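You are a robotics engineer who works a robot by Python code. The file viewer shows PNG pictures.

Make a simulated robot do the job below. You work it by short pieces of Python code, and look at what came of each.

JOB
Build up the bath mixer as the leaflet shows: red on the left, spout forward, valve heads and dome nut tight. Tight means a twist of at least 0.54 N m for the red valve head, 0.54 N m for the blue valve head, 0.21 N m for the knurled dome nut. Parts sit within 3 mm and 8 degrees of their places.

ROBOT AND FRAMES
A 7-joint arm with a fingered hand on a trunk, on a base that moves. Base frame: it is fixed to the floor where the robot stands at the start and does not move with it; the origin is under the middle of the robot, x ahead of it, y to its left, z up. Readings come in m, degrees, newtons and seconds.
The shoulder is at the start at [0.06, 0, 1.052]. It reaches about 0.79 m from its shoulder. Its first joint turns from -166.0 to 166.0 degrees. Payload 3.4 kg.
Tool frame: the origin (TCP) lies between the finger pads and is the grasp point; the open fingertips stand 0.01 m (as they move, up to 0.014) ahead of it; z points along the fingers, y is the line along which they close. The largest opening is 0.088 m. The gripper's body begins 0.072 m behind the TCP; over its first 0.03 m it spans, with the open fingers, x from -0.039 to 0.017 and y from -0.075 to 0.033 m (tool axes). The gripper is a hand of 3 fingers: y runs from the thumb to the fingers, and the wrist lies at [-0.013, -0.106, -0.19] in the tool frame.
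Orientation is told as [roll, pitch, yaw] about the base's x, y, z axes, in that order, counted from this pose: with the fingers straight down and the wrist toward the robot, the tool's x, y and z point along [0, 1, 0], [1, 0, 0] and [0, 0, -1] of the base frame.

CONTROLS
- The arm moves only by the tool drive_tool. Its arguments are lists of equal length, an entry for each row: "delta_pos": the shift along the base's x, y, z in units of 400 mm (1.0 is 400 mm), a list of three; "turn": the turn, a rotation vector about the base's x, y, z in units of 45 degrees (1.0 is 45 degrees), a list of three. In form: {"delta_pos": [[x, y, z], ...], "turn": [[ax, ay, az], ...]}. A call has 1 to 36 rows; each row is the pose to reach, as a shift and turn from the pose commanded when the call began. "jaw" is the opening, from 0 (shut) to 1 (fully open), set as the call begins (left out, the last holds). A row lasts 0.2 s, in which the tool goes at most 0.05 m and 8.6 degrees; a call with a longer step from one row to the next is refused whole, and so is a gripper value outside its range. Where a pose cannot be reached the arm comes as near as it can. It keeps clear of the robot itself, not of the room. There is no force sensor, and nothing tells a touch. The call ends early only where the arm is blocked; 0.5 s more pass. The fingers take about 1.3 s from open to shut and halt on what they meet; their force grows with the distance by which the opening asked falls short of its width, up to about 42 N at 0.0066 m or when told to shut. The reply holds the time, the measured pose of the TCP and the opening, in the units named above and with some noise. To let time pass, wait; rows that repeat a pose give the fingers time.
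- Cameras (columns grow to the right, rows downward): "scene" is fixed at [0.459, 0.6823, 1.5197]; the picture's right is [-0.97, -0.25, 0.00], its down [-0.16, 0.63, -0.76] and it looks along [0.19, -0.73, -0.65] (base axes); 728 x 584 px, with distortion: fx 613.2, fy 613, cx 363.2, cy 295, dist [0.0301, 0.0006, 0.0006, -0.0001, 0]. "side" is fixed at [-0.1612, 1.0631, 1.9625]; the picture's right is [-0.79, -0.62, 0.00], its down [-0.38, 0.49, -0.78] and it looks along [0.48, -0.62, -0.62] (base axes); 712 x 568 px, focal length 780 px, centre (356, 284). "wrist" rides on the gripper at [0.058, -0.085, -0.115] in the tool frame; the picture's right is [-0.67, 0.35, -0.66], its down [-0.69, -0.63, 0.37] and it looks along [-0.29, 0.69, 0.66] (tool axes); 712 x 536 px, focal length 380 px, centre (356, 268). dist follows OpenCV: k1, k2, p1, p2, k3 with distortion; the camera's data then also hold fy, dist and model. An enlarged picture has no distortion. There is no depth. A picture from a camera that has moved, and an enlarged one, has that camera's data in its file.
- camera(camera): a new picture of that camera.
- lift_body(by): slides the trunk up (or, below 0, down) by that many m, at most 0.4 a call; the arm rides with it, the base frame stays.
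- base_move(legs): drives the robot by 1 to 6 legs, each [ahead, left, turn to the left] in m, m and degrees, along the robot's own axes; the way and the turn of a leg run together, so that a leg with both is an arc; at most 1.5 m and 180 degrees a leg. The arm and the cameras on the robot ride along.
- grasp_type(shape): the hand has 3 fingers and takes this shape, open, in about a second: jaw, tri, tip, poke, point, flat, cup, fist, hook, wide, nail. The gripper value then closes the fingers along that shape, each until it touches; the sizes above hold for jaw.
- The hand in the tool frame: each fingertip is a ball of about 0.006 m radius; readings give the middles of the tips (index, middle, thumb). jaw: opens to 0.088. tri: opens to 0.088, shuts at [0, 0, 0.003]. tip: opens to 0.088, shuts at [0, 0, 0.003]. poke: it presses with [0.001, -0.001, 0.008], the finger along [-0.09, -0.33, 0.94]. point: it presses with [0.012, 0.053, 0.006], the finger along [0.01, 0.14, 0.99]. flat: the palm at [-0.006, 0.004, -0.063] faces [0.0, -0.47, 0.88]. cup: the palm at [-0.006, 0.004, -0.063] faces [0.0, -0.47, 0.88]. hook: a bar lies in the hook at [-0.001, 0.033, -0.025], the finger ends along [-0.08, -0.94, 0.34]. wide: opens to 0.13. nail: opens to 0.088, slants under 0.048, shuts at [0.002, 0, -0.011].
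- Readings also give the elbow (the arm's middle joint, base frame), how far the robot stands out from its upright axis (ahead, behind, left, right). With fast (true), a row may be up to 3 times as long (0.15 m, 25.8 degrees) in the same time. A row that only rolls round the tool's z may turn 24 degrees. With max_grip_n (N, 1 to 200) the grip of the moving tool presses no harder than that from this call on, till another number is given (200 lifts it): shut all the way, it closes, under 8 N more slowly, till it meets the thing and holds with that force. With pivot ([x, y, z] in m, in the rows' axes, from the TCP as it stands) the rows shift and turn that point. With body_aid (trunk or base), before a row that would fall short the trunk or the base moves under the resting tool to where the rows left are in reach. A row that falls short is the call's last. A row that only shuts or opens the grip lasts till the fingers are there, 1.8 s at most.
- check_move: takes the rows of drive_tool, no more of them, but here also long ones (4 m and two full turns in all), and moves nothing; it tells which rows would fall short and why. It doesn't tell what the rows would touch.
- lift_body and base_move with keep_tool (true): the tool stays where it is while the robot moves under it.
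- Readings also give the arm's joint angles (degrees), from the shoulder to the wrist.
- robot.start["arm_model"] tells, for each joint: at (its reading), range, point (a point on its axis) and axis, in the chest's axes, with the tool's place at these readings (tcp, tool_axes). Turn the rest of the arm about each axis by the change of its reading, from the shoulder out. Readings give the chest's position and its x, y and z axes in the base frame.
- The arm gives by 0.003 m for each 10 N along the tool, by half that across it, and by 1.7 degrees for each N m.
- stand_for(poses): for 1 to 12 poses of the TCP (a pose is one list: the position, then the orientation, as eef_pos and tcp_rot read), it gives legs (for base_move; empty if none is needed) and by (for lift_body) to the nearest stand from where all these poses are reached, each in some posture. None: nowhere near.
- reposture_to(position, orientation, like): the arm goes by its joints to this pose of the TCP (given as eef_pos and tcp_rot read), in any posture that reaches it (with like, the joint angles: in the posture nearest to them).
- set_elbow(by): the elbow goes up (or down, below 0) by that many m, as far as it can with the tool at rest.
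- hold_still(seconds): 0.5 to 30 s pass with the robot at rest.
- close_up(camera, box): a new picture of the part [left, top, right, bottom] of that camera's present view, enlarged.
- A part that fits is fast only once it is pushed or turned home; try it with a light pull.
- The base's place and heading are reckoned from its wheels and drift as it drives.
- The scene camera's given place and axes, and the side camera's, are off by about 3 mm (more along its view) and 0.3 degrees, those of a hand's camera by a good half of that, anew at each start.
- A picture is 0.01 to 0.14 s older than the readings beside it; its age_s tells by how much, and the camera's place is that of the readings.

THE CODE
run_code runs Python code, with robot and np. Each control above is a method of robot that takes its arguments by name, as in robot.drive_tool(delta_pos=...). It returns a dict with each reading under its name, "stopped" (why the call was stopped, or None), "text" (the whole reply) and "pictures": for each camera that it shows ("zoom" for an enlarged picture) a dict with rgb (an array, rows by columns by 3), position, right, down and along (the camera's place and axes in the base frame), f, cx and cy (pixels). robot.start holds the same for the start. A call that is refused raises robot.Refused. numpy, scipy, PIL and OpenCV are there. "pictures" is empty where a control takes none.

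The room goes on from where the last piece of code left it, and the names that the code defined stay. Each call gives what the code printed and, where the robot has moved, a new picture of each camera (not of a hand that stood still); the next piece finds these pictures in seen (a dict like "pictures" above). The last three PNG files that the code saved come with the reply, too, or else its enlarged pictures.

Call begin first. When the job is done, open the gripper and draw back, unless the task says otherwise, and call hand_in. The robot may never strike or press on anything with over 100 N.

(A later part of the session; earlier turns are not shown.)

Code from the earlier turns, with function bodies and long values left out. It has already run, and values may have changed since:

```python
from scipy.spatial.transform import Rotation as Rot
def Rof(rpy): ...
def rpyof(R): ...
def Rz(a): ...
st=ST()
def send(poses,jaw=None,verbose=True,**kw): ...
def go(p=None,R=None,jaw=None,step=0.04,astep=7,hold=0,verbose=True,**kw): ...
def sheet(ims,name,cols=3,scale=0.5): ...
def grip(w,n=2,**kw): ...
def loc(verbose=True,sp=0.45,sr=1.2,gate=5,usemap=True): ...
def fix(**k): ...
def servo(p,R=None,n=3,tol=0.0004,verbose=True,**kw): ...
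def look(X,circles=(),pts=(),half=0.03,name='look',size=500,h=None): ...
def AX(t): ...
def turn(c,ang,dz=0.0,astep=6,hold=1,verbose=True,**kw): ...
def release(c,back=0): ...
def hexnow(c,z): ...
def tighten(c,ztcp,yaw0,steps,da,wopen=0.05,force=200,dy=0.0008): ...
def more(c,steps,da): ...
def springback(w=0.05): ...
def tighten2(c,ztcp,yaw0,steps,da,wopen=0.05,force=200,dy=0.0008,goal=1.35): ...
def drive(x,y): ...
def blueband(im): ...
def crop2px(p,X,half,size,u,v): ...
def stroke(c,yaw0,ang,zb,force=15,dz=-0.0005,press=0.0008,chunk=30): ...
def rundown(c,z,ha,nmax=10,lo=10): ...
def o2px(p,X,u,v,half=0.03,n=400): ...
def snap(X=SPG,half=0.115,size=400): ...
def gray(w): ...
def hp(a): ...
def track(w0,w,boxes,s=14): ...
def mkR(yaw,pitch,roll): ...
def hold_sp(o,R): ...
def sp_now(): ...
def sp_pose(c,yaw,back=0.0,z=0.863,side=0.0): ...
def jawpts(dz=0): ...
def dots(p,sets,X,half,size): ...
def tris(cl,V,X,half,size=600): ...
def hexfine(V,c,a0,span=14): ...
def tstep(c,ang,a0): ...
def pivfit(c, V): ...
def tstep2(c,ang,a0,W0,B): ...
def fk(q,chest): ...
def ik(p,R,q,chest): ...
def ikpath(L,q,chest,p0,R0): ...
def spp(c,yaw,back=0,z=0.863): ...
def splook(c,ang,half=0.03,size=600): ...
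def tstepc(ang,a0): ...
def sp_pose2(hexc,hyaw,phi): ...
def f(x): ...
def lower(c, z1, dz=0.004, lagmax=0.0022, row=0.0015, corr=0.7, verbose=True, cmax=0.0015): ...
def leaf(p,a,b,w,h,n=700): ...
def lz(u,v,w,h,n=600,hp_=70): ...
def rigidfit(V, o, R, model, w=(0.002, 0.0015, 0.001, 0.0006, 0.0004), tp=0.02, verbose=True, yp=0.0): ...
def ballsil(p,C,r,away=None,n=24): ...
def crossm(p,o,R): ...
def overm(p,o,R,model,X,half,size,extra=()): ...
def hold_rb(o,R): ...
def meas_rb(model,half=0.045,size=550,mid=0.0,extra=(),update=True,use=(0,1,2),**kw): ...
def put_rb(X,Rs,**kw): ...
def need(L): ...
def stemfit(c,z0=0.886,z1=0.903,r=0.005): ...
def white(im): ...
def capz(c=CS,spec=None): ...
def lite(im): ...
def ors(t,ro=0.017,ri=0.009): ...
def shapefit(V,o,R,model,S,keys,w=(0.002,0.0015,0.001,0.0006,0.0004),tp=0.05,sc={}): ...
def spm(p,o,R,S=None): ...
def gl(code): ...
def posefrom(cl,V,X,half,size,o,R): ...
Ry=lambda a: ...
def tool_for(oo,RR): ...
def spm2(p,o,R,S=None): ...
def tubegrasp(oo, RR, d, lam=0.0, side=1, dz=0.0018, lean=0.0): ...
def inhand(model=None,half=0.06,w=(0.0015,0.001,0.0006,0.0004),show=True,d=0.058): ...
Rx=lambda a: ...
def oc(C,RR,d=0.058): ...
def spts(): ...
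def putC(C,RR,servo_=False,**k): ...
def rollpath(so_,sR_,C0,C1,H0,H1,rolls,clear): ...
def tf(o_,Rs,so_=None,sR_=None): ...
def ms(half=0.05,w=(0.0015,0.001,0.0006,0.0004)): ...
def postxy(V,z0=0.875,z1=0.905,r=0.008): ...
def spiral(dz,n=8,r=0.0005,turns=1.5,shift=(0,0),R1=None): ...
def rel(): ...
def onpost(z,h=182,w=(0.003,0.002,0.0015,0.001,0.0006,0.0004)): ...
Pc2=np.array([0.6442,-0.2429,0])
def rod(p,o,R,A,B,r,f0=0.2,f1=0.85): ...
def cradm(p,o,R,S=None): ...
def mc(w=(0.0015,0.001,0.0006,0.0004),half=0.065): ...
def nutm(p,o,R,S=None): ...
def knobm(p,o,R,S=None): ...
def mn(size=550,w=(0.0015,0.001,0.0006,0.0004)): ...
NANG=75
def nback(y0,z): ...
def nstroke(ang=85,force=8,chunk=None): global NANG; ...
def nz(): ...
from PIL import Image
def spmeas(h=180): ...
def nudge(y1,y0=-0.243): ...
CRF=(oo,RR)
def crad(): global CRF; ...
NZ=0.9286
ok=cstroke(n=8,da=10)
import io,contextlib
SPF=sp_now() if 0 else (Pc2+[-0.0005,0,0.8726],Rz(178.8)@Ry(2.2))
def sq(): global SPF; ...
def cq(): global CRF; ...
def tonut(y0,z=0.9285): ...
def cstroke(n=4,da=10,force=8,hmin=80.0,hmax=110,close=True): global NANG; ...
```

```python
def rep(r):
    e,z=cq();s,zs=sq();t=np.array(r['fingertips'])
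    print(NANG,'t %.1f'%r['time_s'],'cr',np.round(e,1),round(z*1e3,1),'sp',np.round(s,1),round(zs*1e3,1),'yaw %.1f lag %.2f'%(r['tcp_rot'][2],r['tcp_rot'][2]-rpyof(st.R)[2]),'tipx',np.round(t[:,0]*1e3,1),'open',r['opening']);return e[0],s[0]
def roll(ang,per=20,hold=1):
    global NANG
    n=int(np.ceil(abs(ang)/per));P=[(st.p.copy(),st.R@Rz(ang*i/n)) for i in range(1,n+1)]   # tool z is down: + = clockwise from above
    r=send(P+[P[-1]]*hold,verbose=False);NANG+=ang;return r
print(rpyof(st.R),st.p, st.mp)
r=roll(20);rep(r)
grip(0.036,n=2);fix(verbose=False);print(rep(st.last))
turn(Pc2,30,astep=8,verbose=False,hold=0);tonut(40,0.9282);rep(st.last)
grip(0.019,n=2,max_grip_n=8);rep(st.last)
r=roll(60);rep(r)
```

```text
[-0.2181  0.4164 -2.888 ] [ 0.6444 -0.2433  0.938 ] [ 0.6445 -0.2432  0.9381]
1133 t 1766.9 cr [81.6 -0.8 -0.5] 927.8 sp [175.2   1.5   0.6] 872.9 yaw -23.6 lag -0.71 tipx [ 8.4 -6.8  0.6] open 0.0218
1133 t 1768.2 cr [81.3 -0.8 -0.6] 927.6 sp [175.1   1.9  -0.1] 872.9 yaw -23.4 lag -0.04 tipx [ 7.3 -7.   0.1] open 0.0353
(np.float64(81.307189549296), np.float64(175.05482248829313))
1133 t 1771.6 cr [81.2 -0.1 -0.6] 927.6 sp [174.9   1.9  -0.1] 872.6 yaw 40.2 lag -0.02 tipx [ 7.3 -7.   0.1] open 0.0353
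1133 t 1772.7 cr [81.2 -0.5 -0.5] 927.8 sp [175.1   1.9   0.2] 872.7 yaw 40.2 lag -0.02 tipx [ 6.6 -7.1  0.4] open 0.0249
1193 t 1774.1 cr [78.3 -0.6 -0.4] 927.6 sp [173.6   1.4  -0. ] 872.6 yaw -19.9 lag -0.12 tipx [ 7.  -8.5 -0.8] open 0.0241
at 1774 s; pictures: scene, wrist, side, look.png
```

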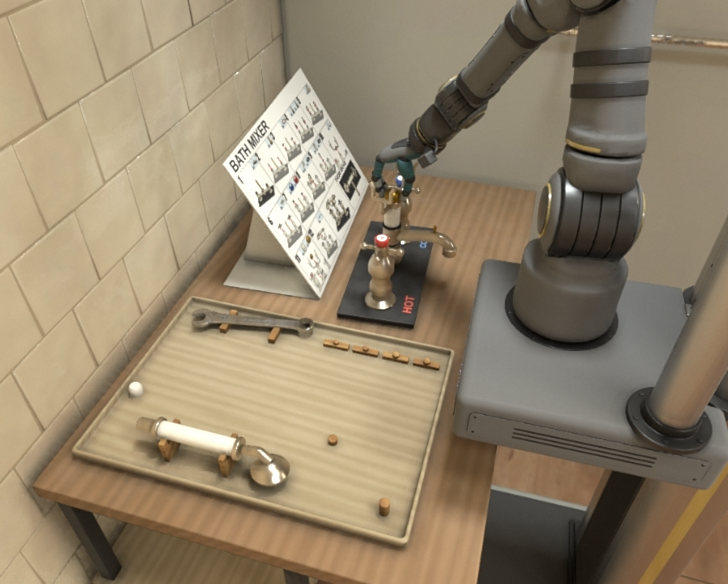

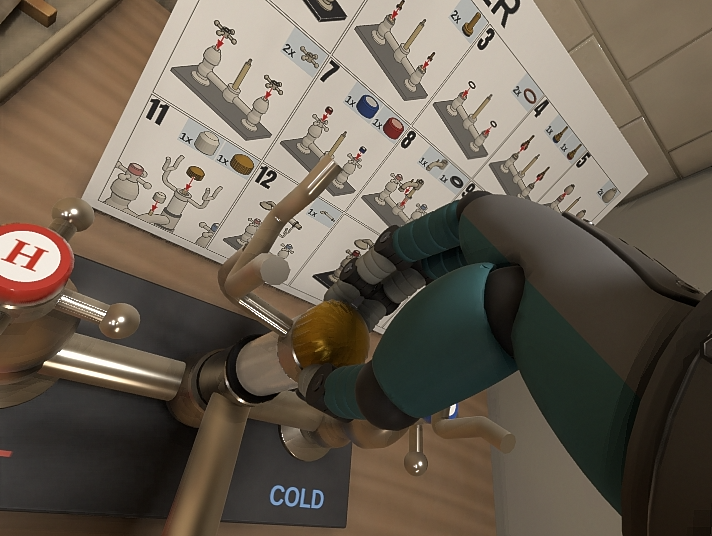

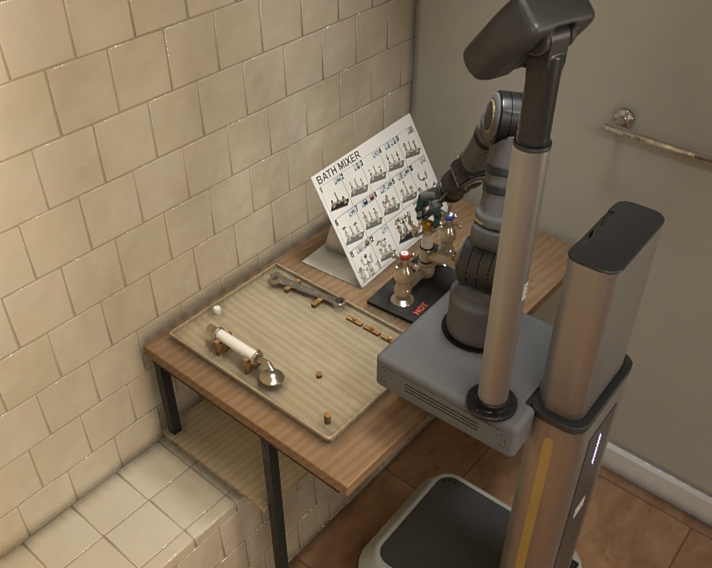

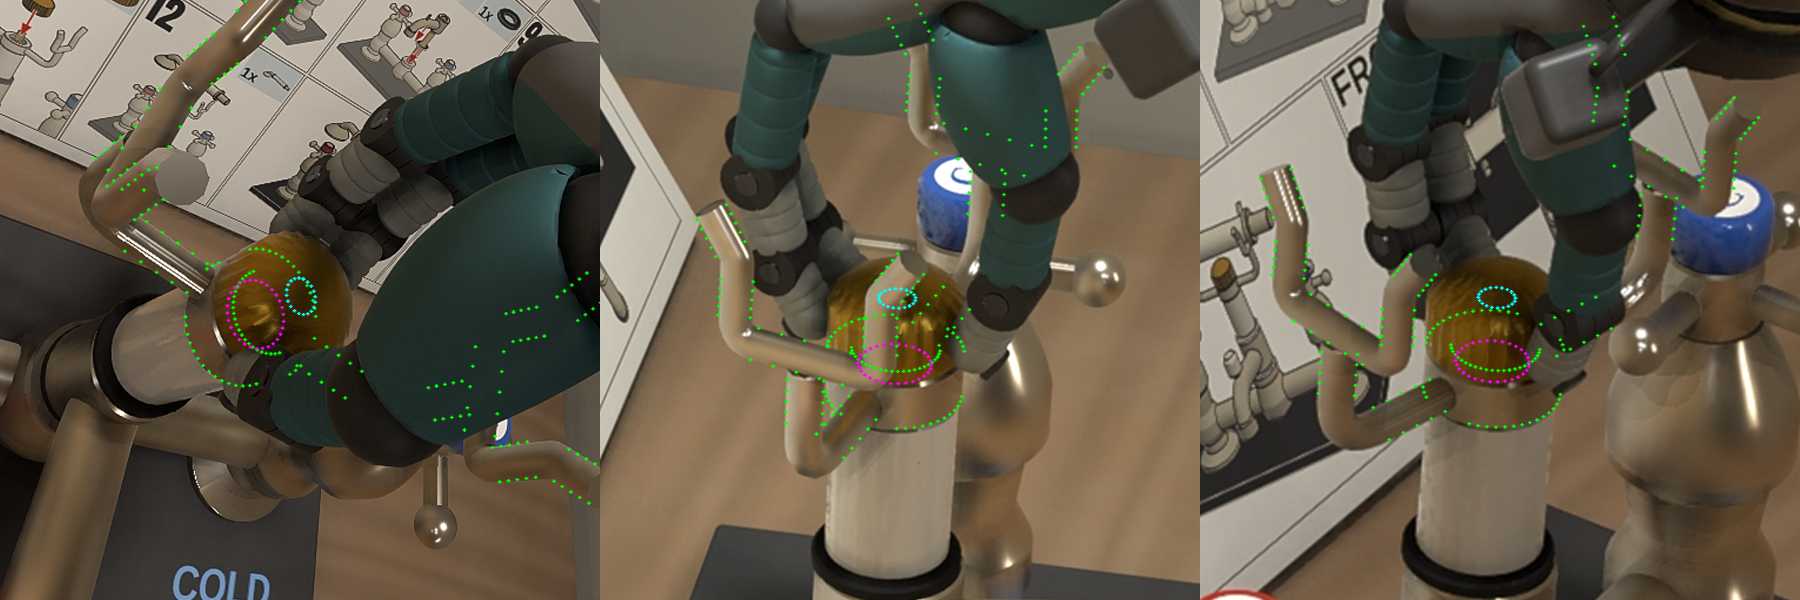

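```python
def qstroke(y0,ang,force=8,z=0.9280,per=20):
    grip(0.036,n=2);fix(verbose=False)
    cur=rpyof(st.R)[2];turn(Pc2,(y0-cur)*0.5,astep=8,verbose=False,hold=0);tonut(y0,z)
    grip(0.019,n=2,max_grip_n=force)
    r=roll(ang,per);return rep(r)
qstroke(36,60)
```

```text
1253 t 1781.3 cr [76.4 -0.4 -0.1] 928.1 sp [172.5   1.3  -0.2] 873.3 yaw -23.9 lag -0.11 tipx [ 7.2 -7.4 -1.2] open 0.0226
at 1781 s; pictures: scene, wrist, side, look.png
```

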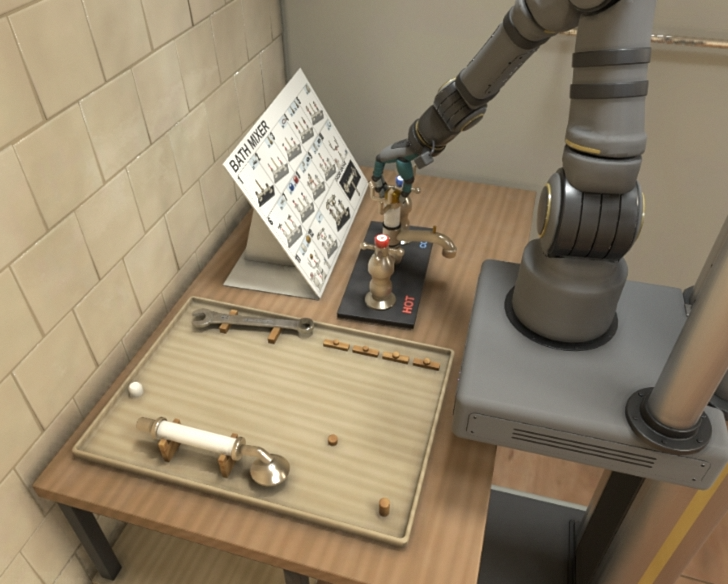

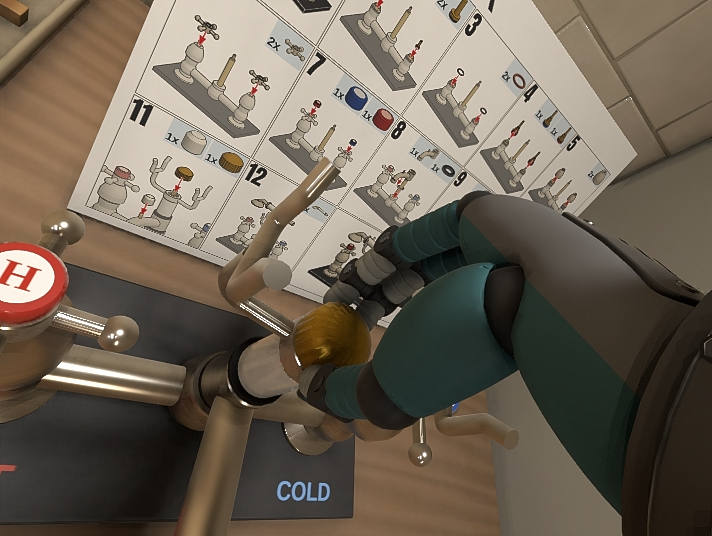

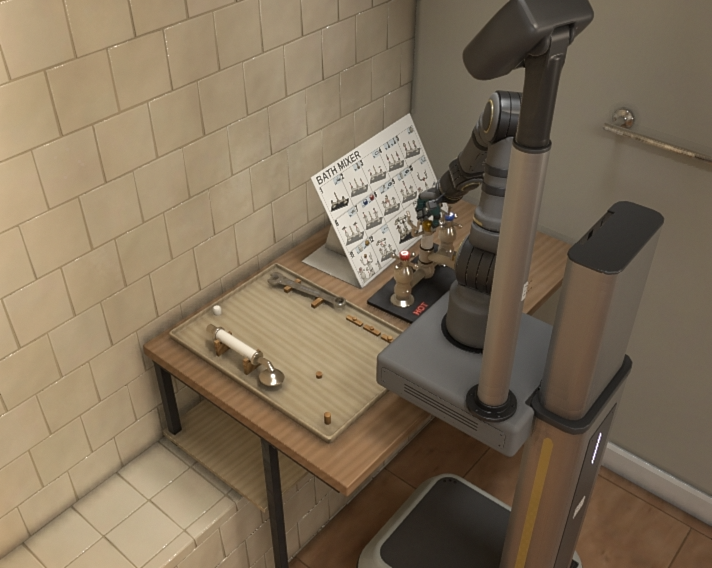

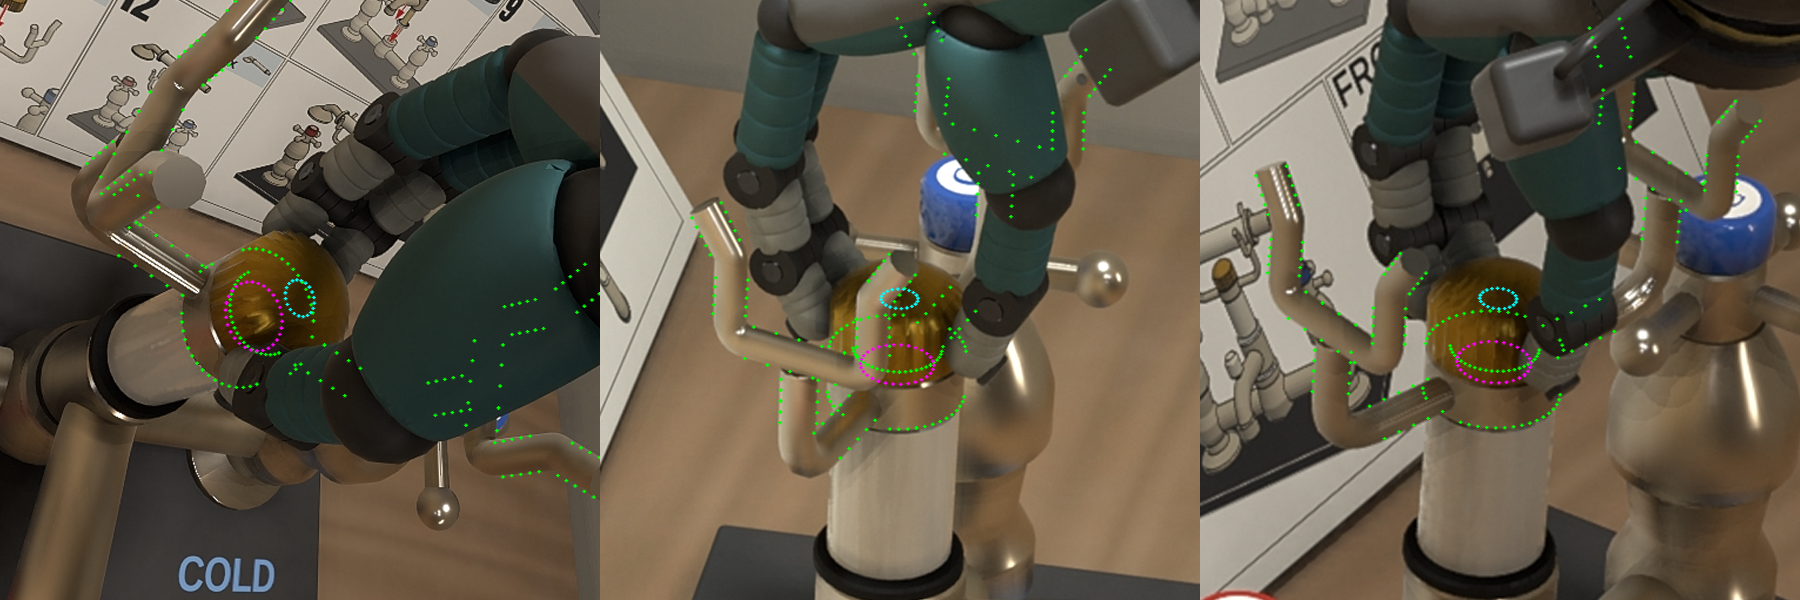

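```python
grip(0.036,n=2);fix(verbose=False)
cur=rpyof(st.R)[2];turn(Pc2,(34-cur)*0.5,astep=8,verbose=False,hold=0);tonut(34,0.9278)
grip(0.019,n=2,max_grip_n=8)
def kn(box=(280,290,380,390)):
    return robot.close_up(camera='wrist',box=list(box))['pictures']['zoom']['rgb']
ims=[kn()]
for a in (4,4):
    r=roll(a);ims.append(kn())
rep(r)
Image.fromarray(np.hstack([np.array(Image.fromarray(i).resize((600,600))) for i in ims])).save('knurl.png')
```

```text
1261 t 1789.1 cr [74.7 -1.   0. ] 927.2 sp [171.4   1.1  -0.4] 872.6 yaw 26.5 lag 0.28 tipx [ 8.1 -7.2 -1. ] open 0.0212
at 1789 s; pictures: scene, wrist, side, look.png, knurl.png
```

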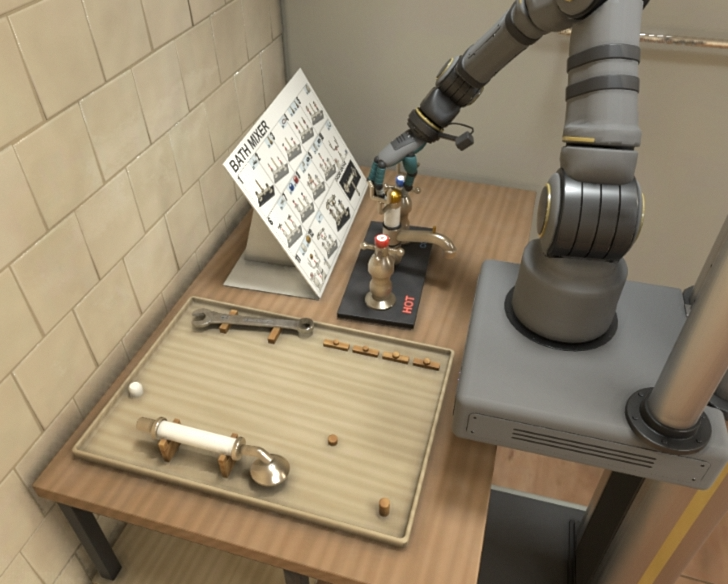

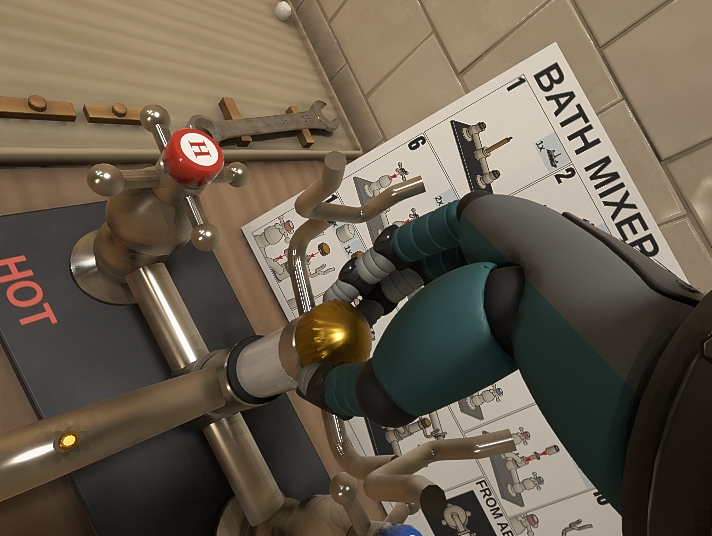

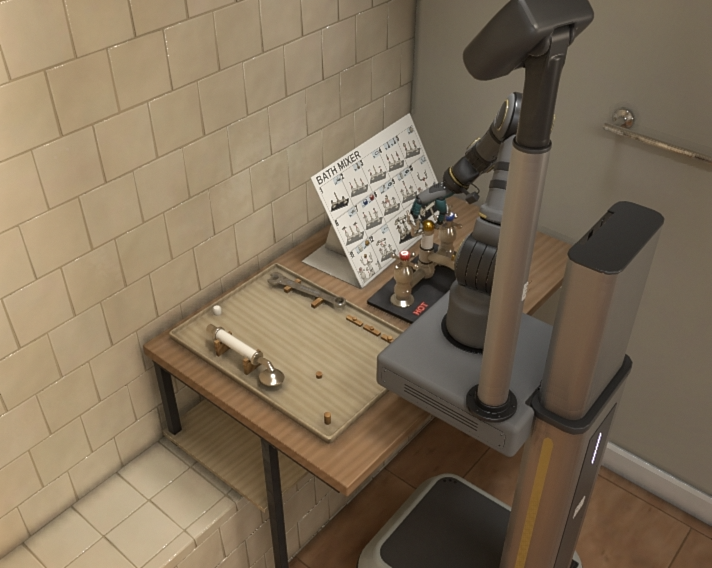

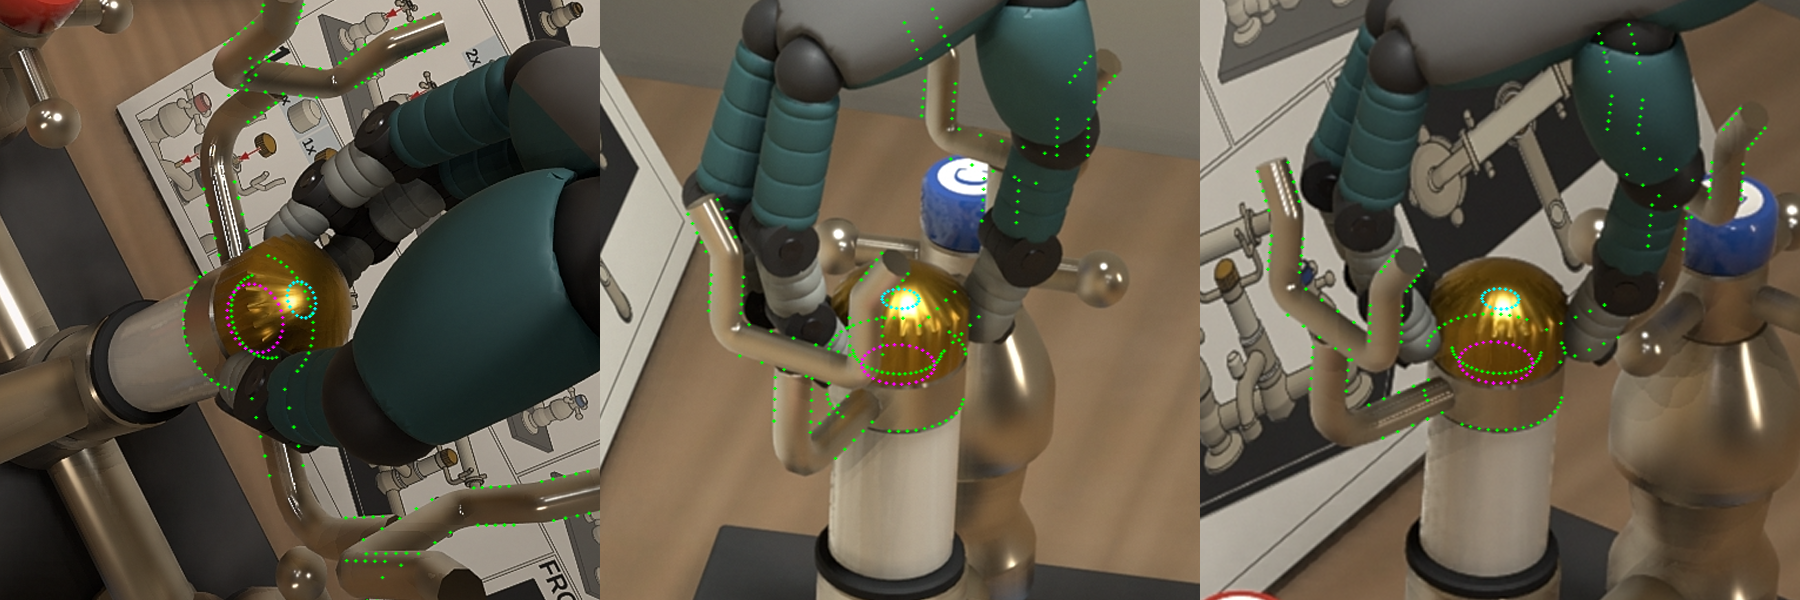

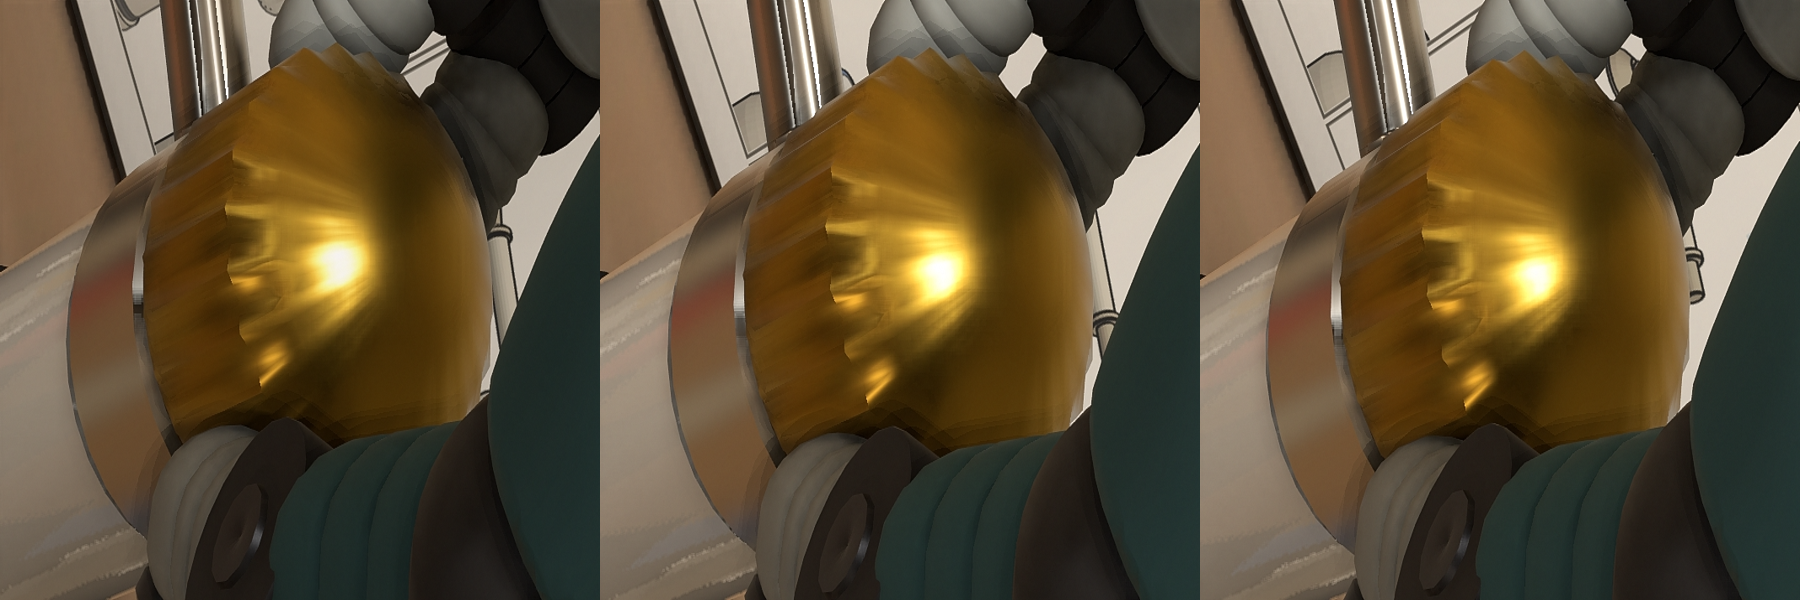

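```python
ims=[kn()]
r=roll(24,24);rep(r);ims.append(kn())
r=roll(24,24);rep(r);ims.append(kn())
springback(0.036)
Image.fromarray(np.hstack([np.array(Image.fromarray(i).resize((600,600))) for i in ims])).save('knurl.png')
```

```text
1285 t 1789.9 cr [73.8 -0.7  0.2] 927.3 sp [171.3   1.1  -0.2] 872.6 yaw 2.1 lag -0.12 tipx [ 8.5 -7.1 -1.4] open 0.0206
1309 t 1790.7 cr [72.8 -0.5  0.3] 927.7 sp [171.2   0.5   0.8] 872.7 yaw -21.8 lag -0.02 tipx [ 7.1 -7.1 -1.4] open 0.0206
spring-back [-0.    0.04  0.14] reading 0.0 -> N m 0.08 [ 0.4 -0.6  0.1]
at 1793 s; pictures: scene, wrist, side, look.png, knurl.png
```

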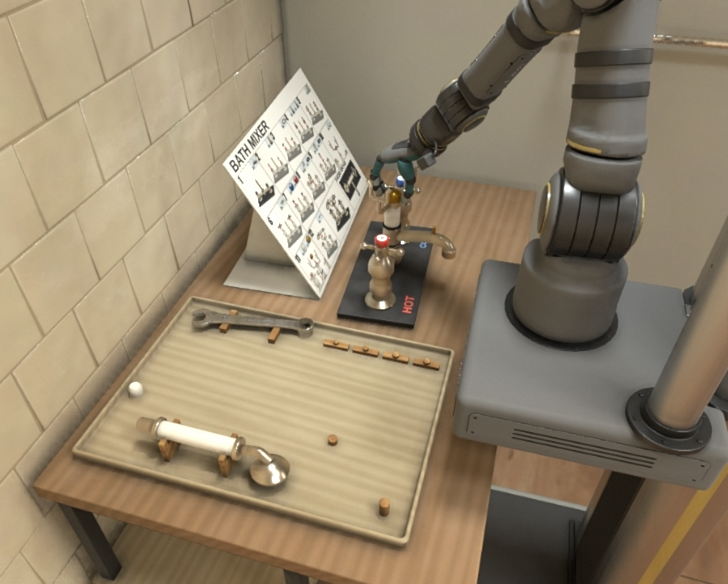

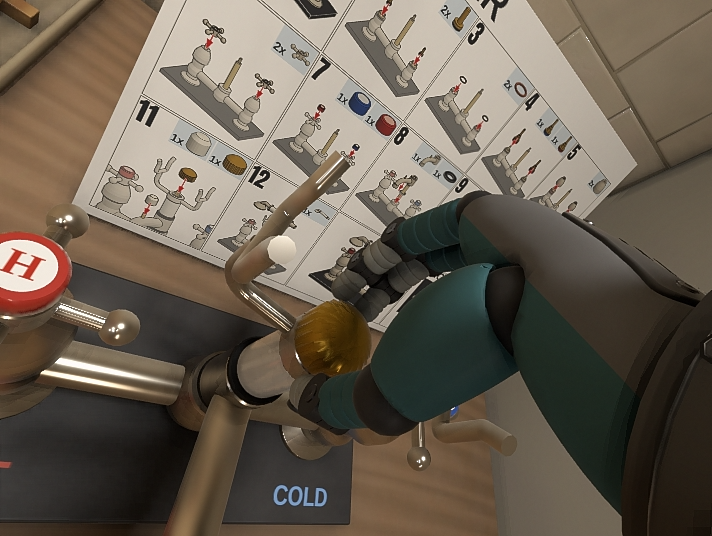

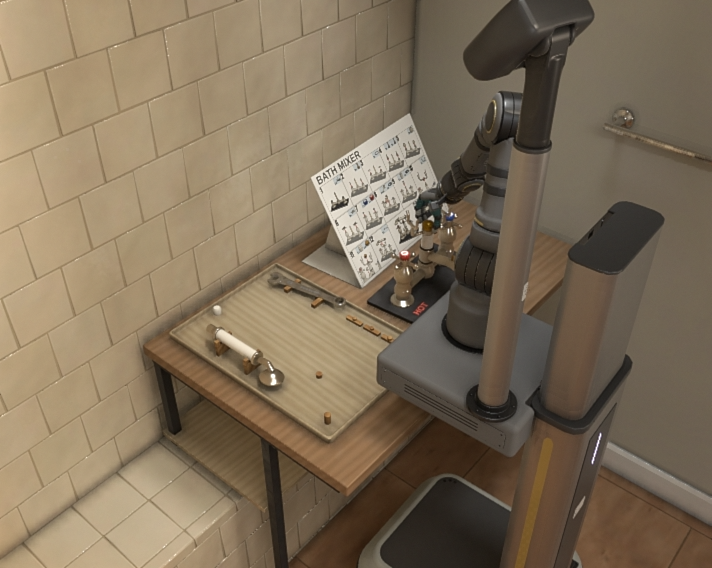

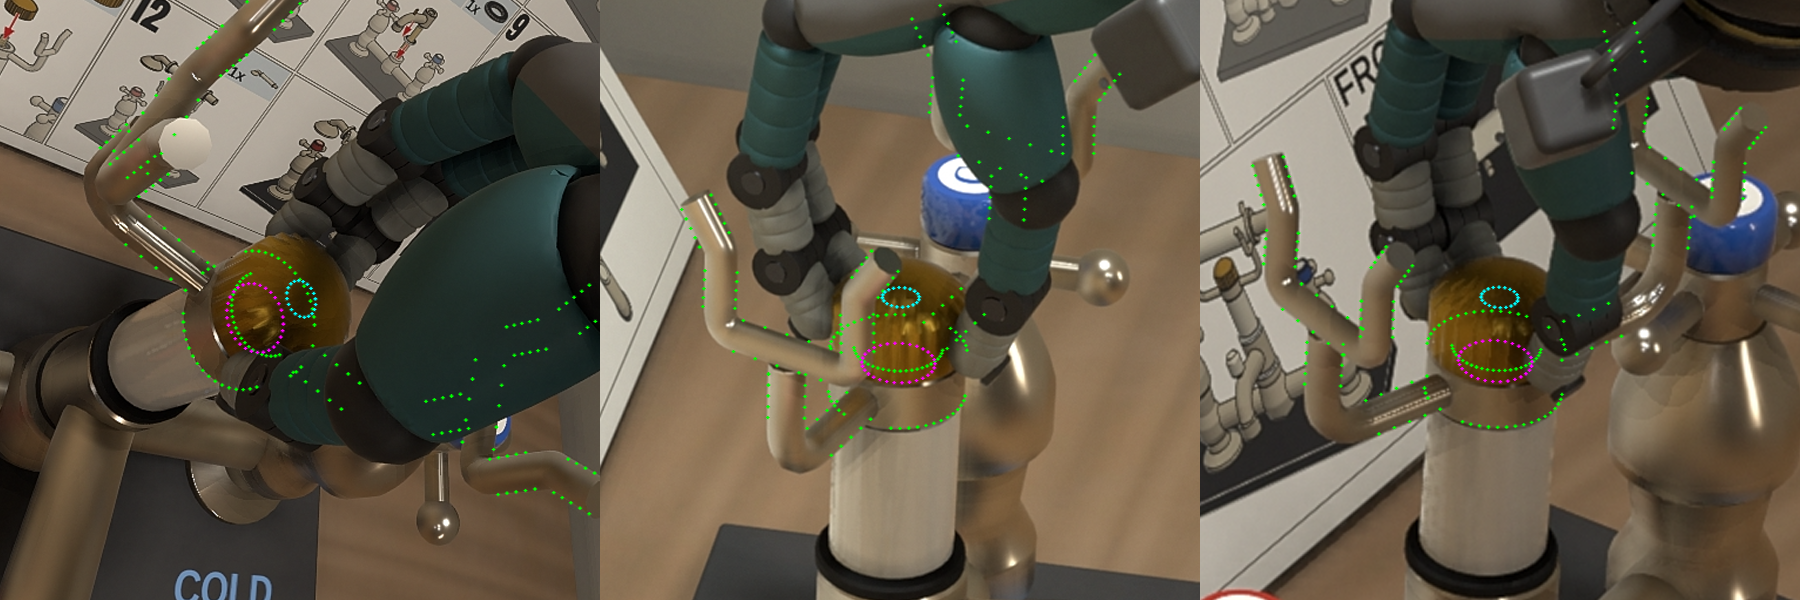

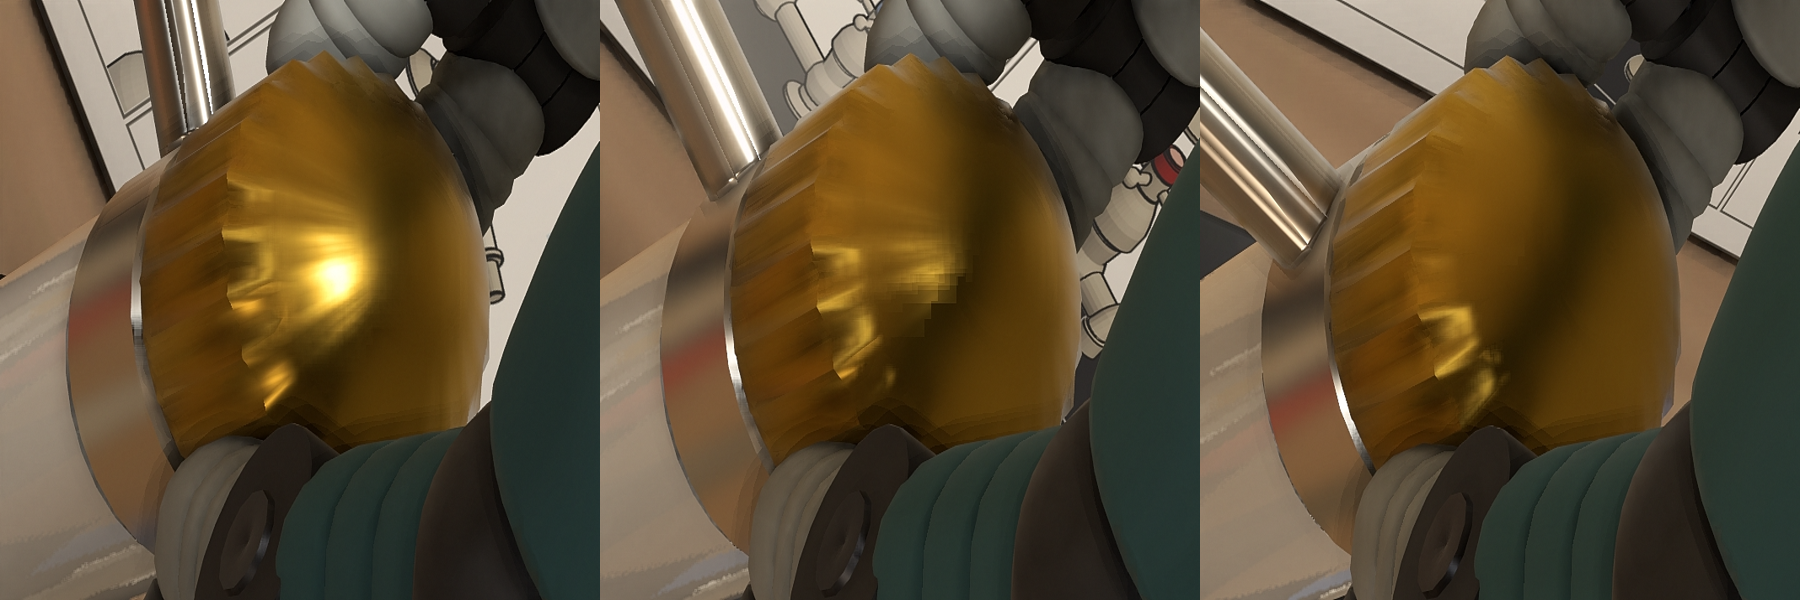

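```python
fix(verbose=False)
turn(Pc2,20,astep=8,verbose=False,hold=0)
go(st.p+[0,0,0.085],step=0.02,verbose=False)
def view():
    servo([0.58,-0.243,1.02],[0,0,5],n=2,verbose=False)
    for i in range(2): e,z=cq();s,zs=sq()
    print('VIEW cradle',np.round(e,2),round(z*1e3,1),'spout',np.round(s,2),round(zs*1e3,1))
    o,R=SPF;X=o+R@[0.04,0,0.02];V=look(X,half=0.09,name=None)
    sheet([overm(p,o,R,lambda p,o,R: spm2(p,o,R)+cradm(p,*CRF),X,0.09,600,()) for p in V],'look',3,1)
    return e[0],s[0]
def pol(a,r,z): return np.r_[Pc2[:2]+r*np.array([np.cos(np.radians(a)),np.sin(np.radians(a))]),z]
def push_spout(h0,h1):
    sg=np.sign(h1-h0);y0=min(90,h0-90+2)
    go(pol(h0,0.092,1.0),[0,0,y0-8],verbose=False)
    go(pol(h0,0.092,0.92),[0,0,y0],verbose=False,step=0.03); servo(pol(h0,0.092,0.90),[0,0,y0],n=1,verbose=False)
    servo(pol(h0,0.092,0.8675),[0,0,y0],step=0.012,n=2)
    a1=h1+6.9*sg;n=int(np.ceil(abs(a1-h0)/1.5));y1=min(92,h1-90)
    P=[(pol(h0+(a1-h0)*i/n,0.092,0.8675),Rof([0,0,y0+(y1-y0)*i/n])) for i in range(1,n+1)]
    r=send(P+[P[-1]]*2,verbose=False);loc(verbose=False);print('pushed',np.round(st.mp*1e3,1),np.round(st.p*1e3,1),r['fingertips'])
    Image.fromarray(robot.camera(camera='wrist')['pictures']['wrist']['rgb']).save('push.png')
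    go(pol(h1,0.092,0.8675),step=0.004,verbose=False)
    go(pol(h1,0.092,1.0),step=0.03,verbose=False); fix(verbose=False)
    global SPF
    SPF=(SPF[0],Rz(h1)@Ry(0.8))
hc,hs=view()
```

```text
VIEW cradle [72.43 -0.53  0.44] 927.3 spout [170.84   1.09  -0.09] 872.5
at 1797 s; pictures: scene, wrist, side, look.png
```

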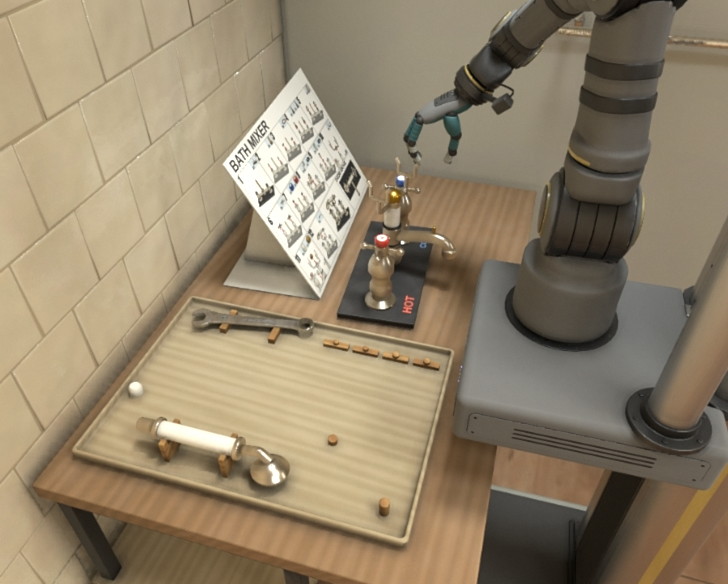

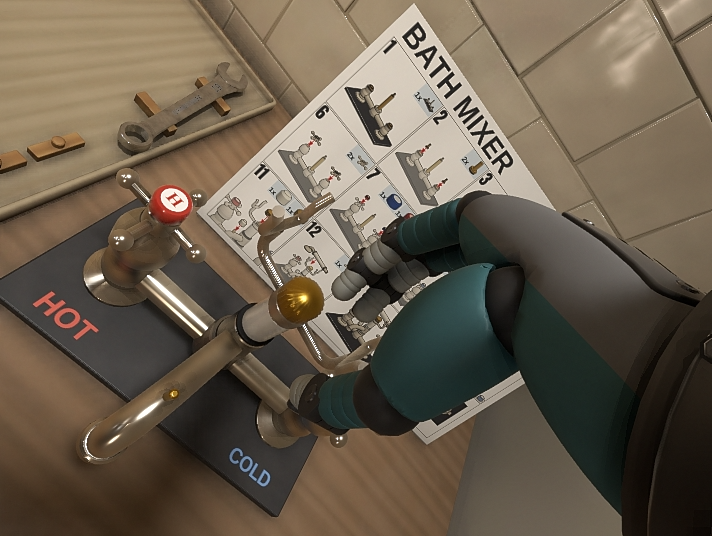

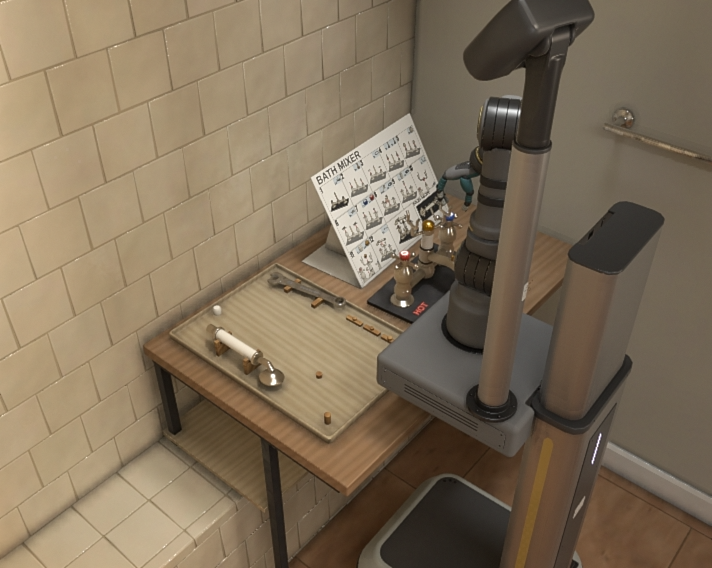

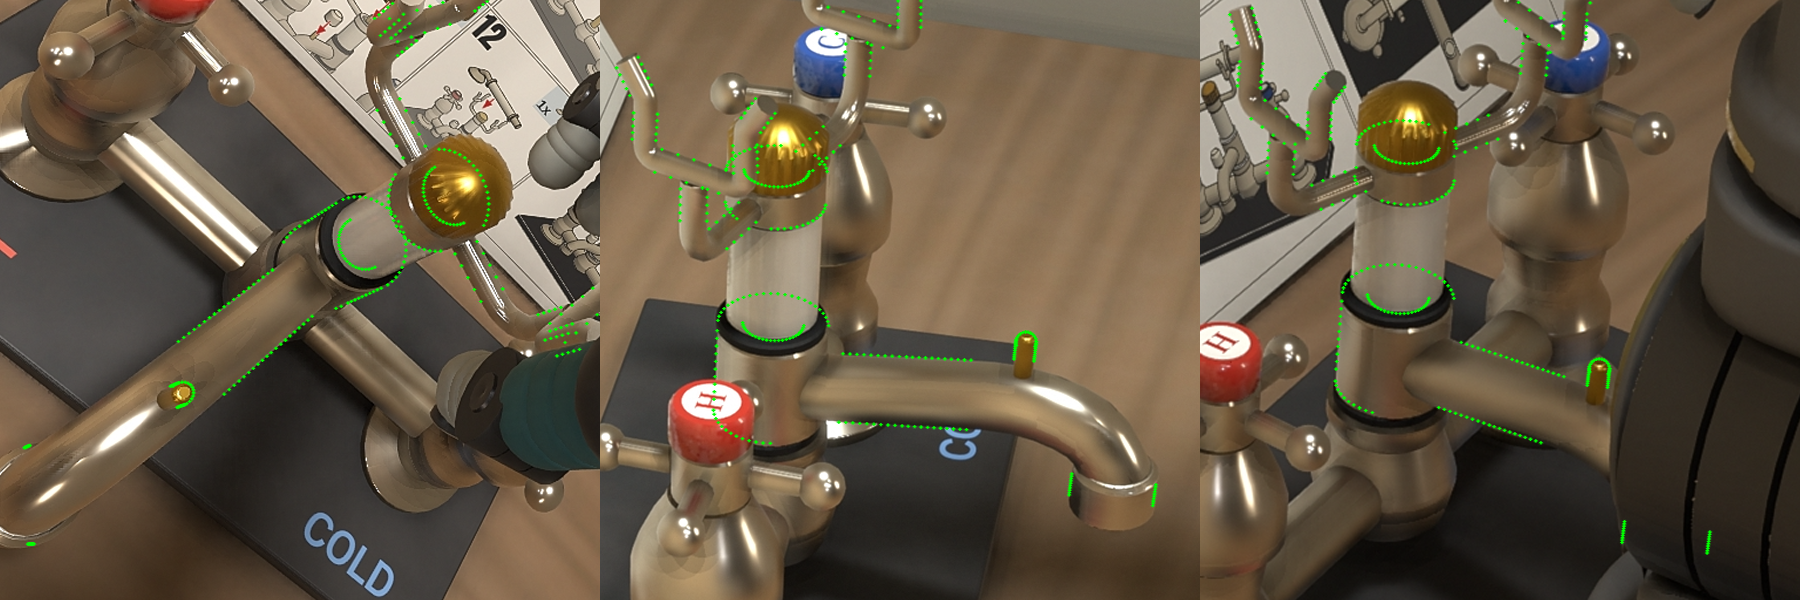

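```python
push_spout(170.8,183.0)
servo([0.58,-0.243,1.02],[0,0,5],n=2,verbose=False)
def cfind(hs_):
    global CRF
    best=None
    V=look(CRF[0]+[0,0,0.02],half=0.075,name=None)
    for h in hs_:
        with contextlib.redirect_stdout(io.StringIO()) as f:
            o,R=rigidfit(V,CRF[0],Rz(h),cradm,tp=0.05,w=(0.003,0.002,0.0015,0.001,0.0006,0.0004))
        print(h,f.getvalue().strip())
cfind([73,77,81,85])
```

```text
servo 1 [ 553.7 -228.6  867.8] [-0.27  0.21 83.12] open 0.0371 q [80.3, 40.7, 23.7, 106.7, 7.8, 64.9, -146.3]
pushed [ 552.4 -257.7  866.9] [ 553.6 -258.7  867.5] [[0.0087, 0.0244, 0.0035], [-0.0065, 0.024, 0.0036], [-0.0002, -0.0252, 0.0019]]
73 rigid [ 644.3  -240.92  927.36] ypr [76.37 -1.63  0.94] n 476 med 0.138
77 rigid [ 644.06 -241.52  927.88] ypr [76.22 -0.76  0.86] n 479 med 0.138
81 rigid [ 644.29 -242.42  927.67] ypr [84.17 -0.39  0.45] n 546 med 0.136
85 rigid [ 644.3  -242.44  927.65] ypr [84.17 -0.39  0.45] n 546 med 0.138
at 1812 s; pictures: scene, wrist, side, push.png
```

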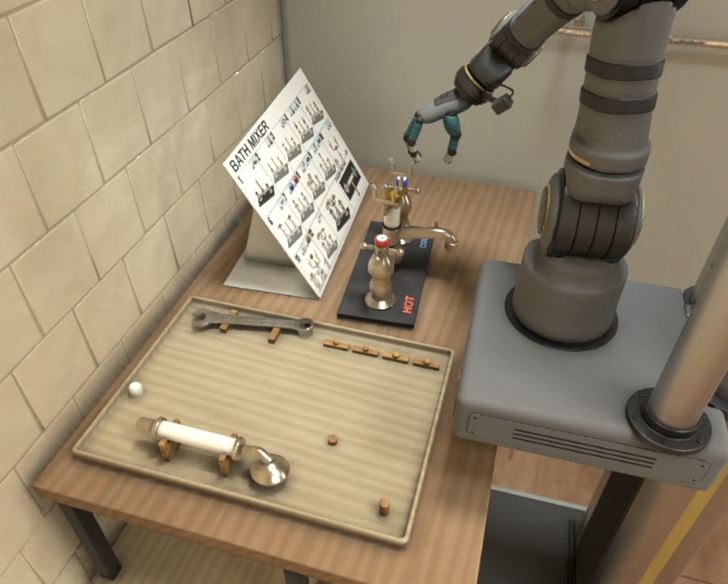

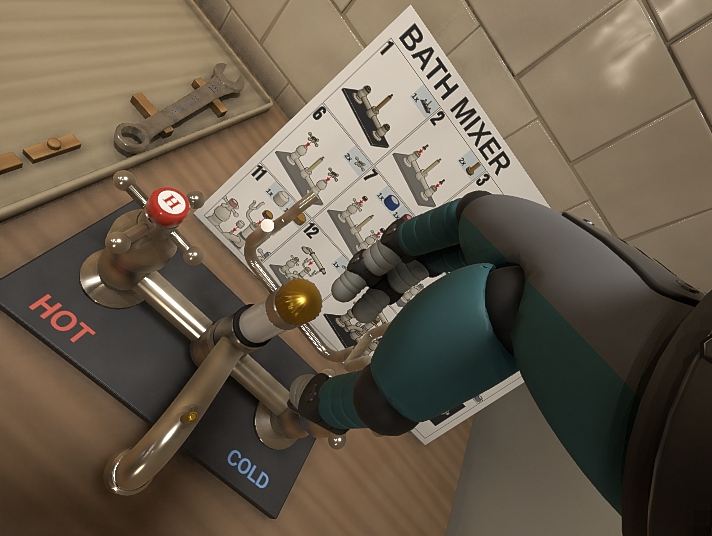

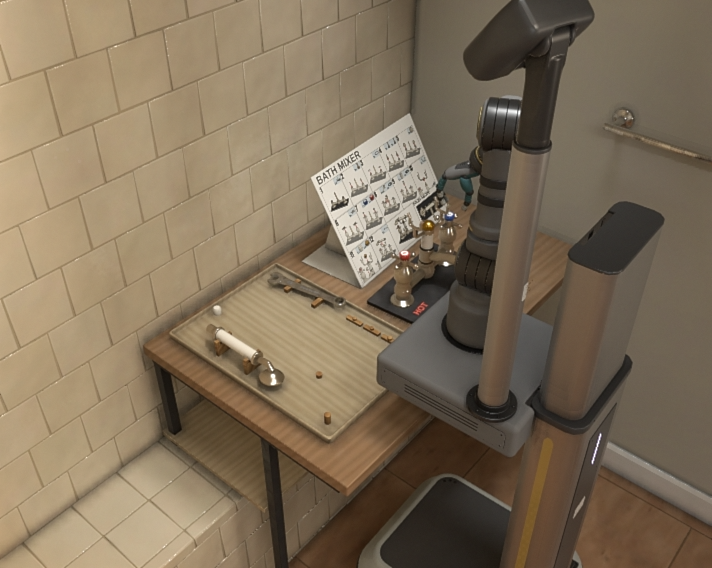

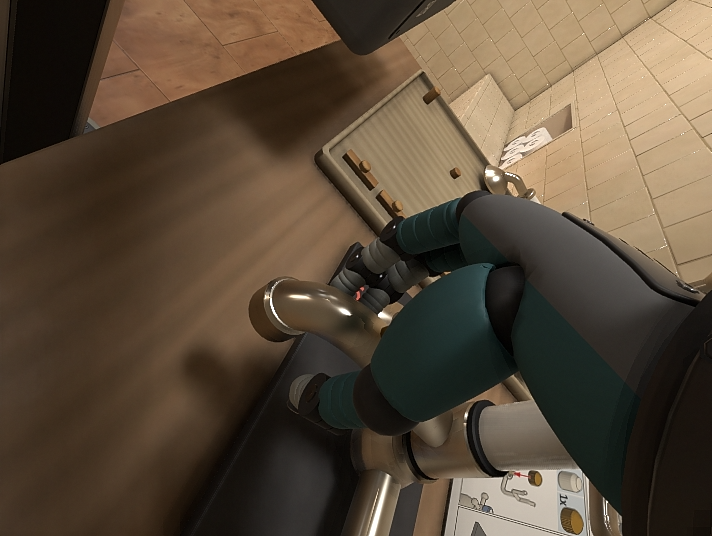

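```python
CRF=(np.array([0.6443,-0.2425,0.9276]),Rz(84.2));hc,hs=view()
grip(0.072,n=2)
def forkpose(h,off,z):   # off: TCP offset across the fork (toward the fingers' side)
    R_=Rof([0,0,h-90]);return pol(h,0.0483,z)+R_[:,1]*off,R_
p_,R_=forkpose(hc,0.0,1.02);go(p_,R_,verbose=False);servo(p_,R_,n=2)
p_,R_=forkpose(hc,0.0,0.967);servo(p_,R_,n=2,step=0.012);print(st.last['fingertips'],cq())
```

```text
VIEW cradle [84.16 -0.35  0.41] 927.6 spout [183.48   0.48  -0.02] 872.2
servo 1 [ 649.6 -195.2 1019.4] [-0.03 -0.15 -5.79] open 0.0709 q [76.2, -6.1, 27.9, 132.4, 52.0, 34.8, -81.3]
servo 1 [ 649.5 -194.9  966.9] [-0.03 -0.1  -5.79] open 0.0709 q [74.5, 2.8, 27.4, 135.8, 62.6, 25.5, -96.1]
[[0.0069, 0.0425, 0.0031], [-0.0067, 0.0417, 0.0033], [0.0004, -0.0418, 0.0034]] (array([84.0975, -0.2463,  0.2097]), np.float64(0.9275096159446721))
at 1819 s; pictures: scene, wrist, side, look.png
```

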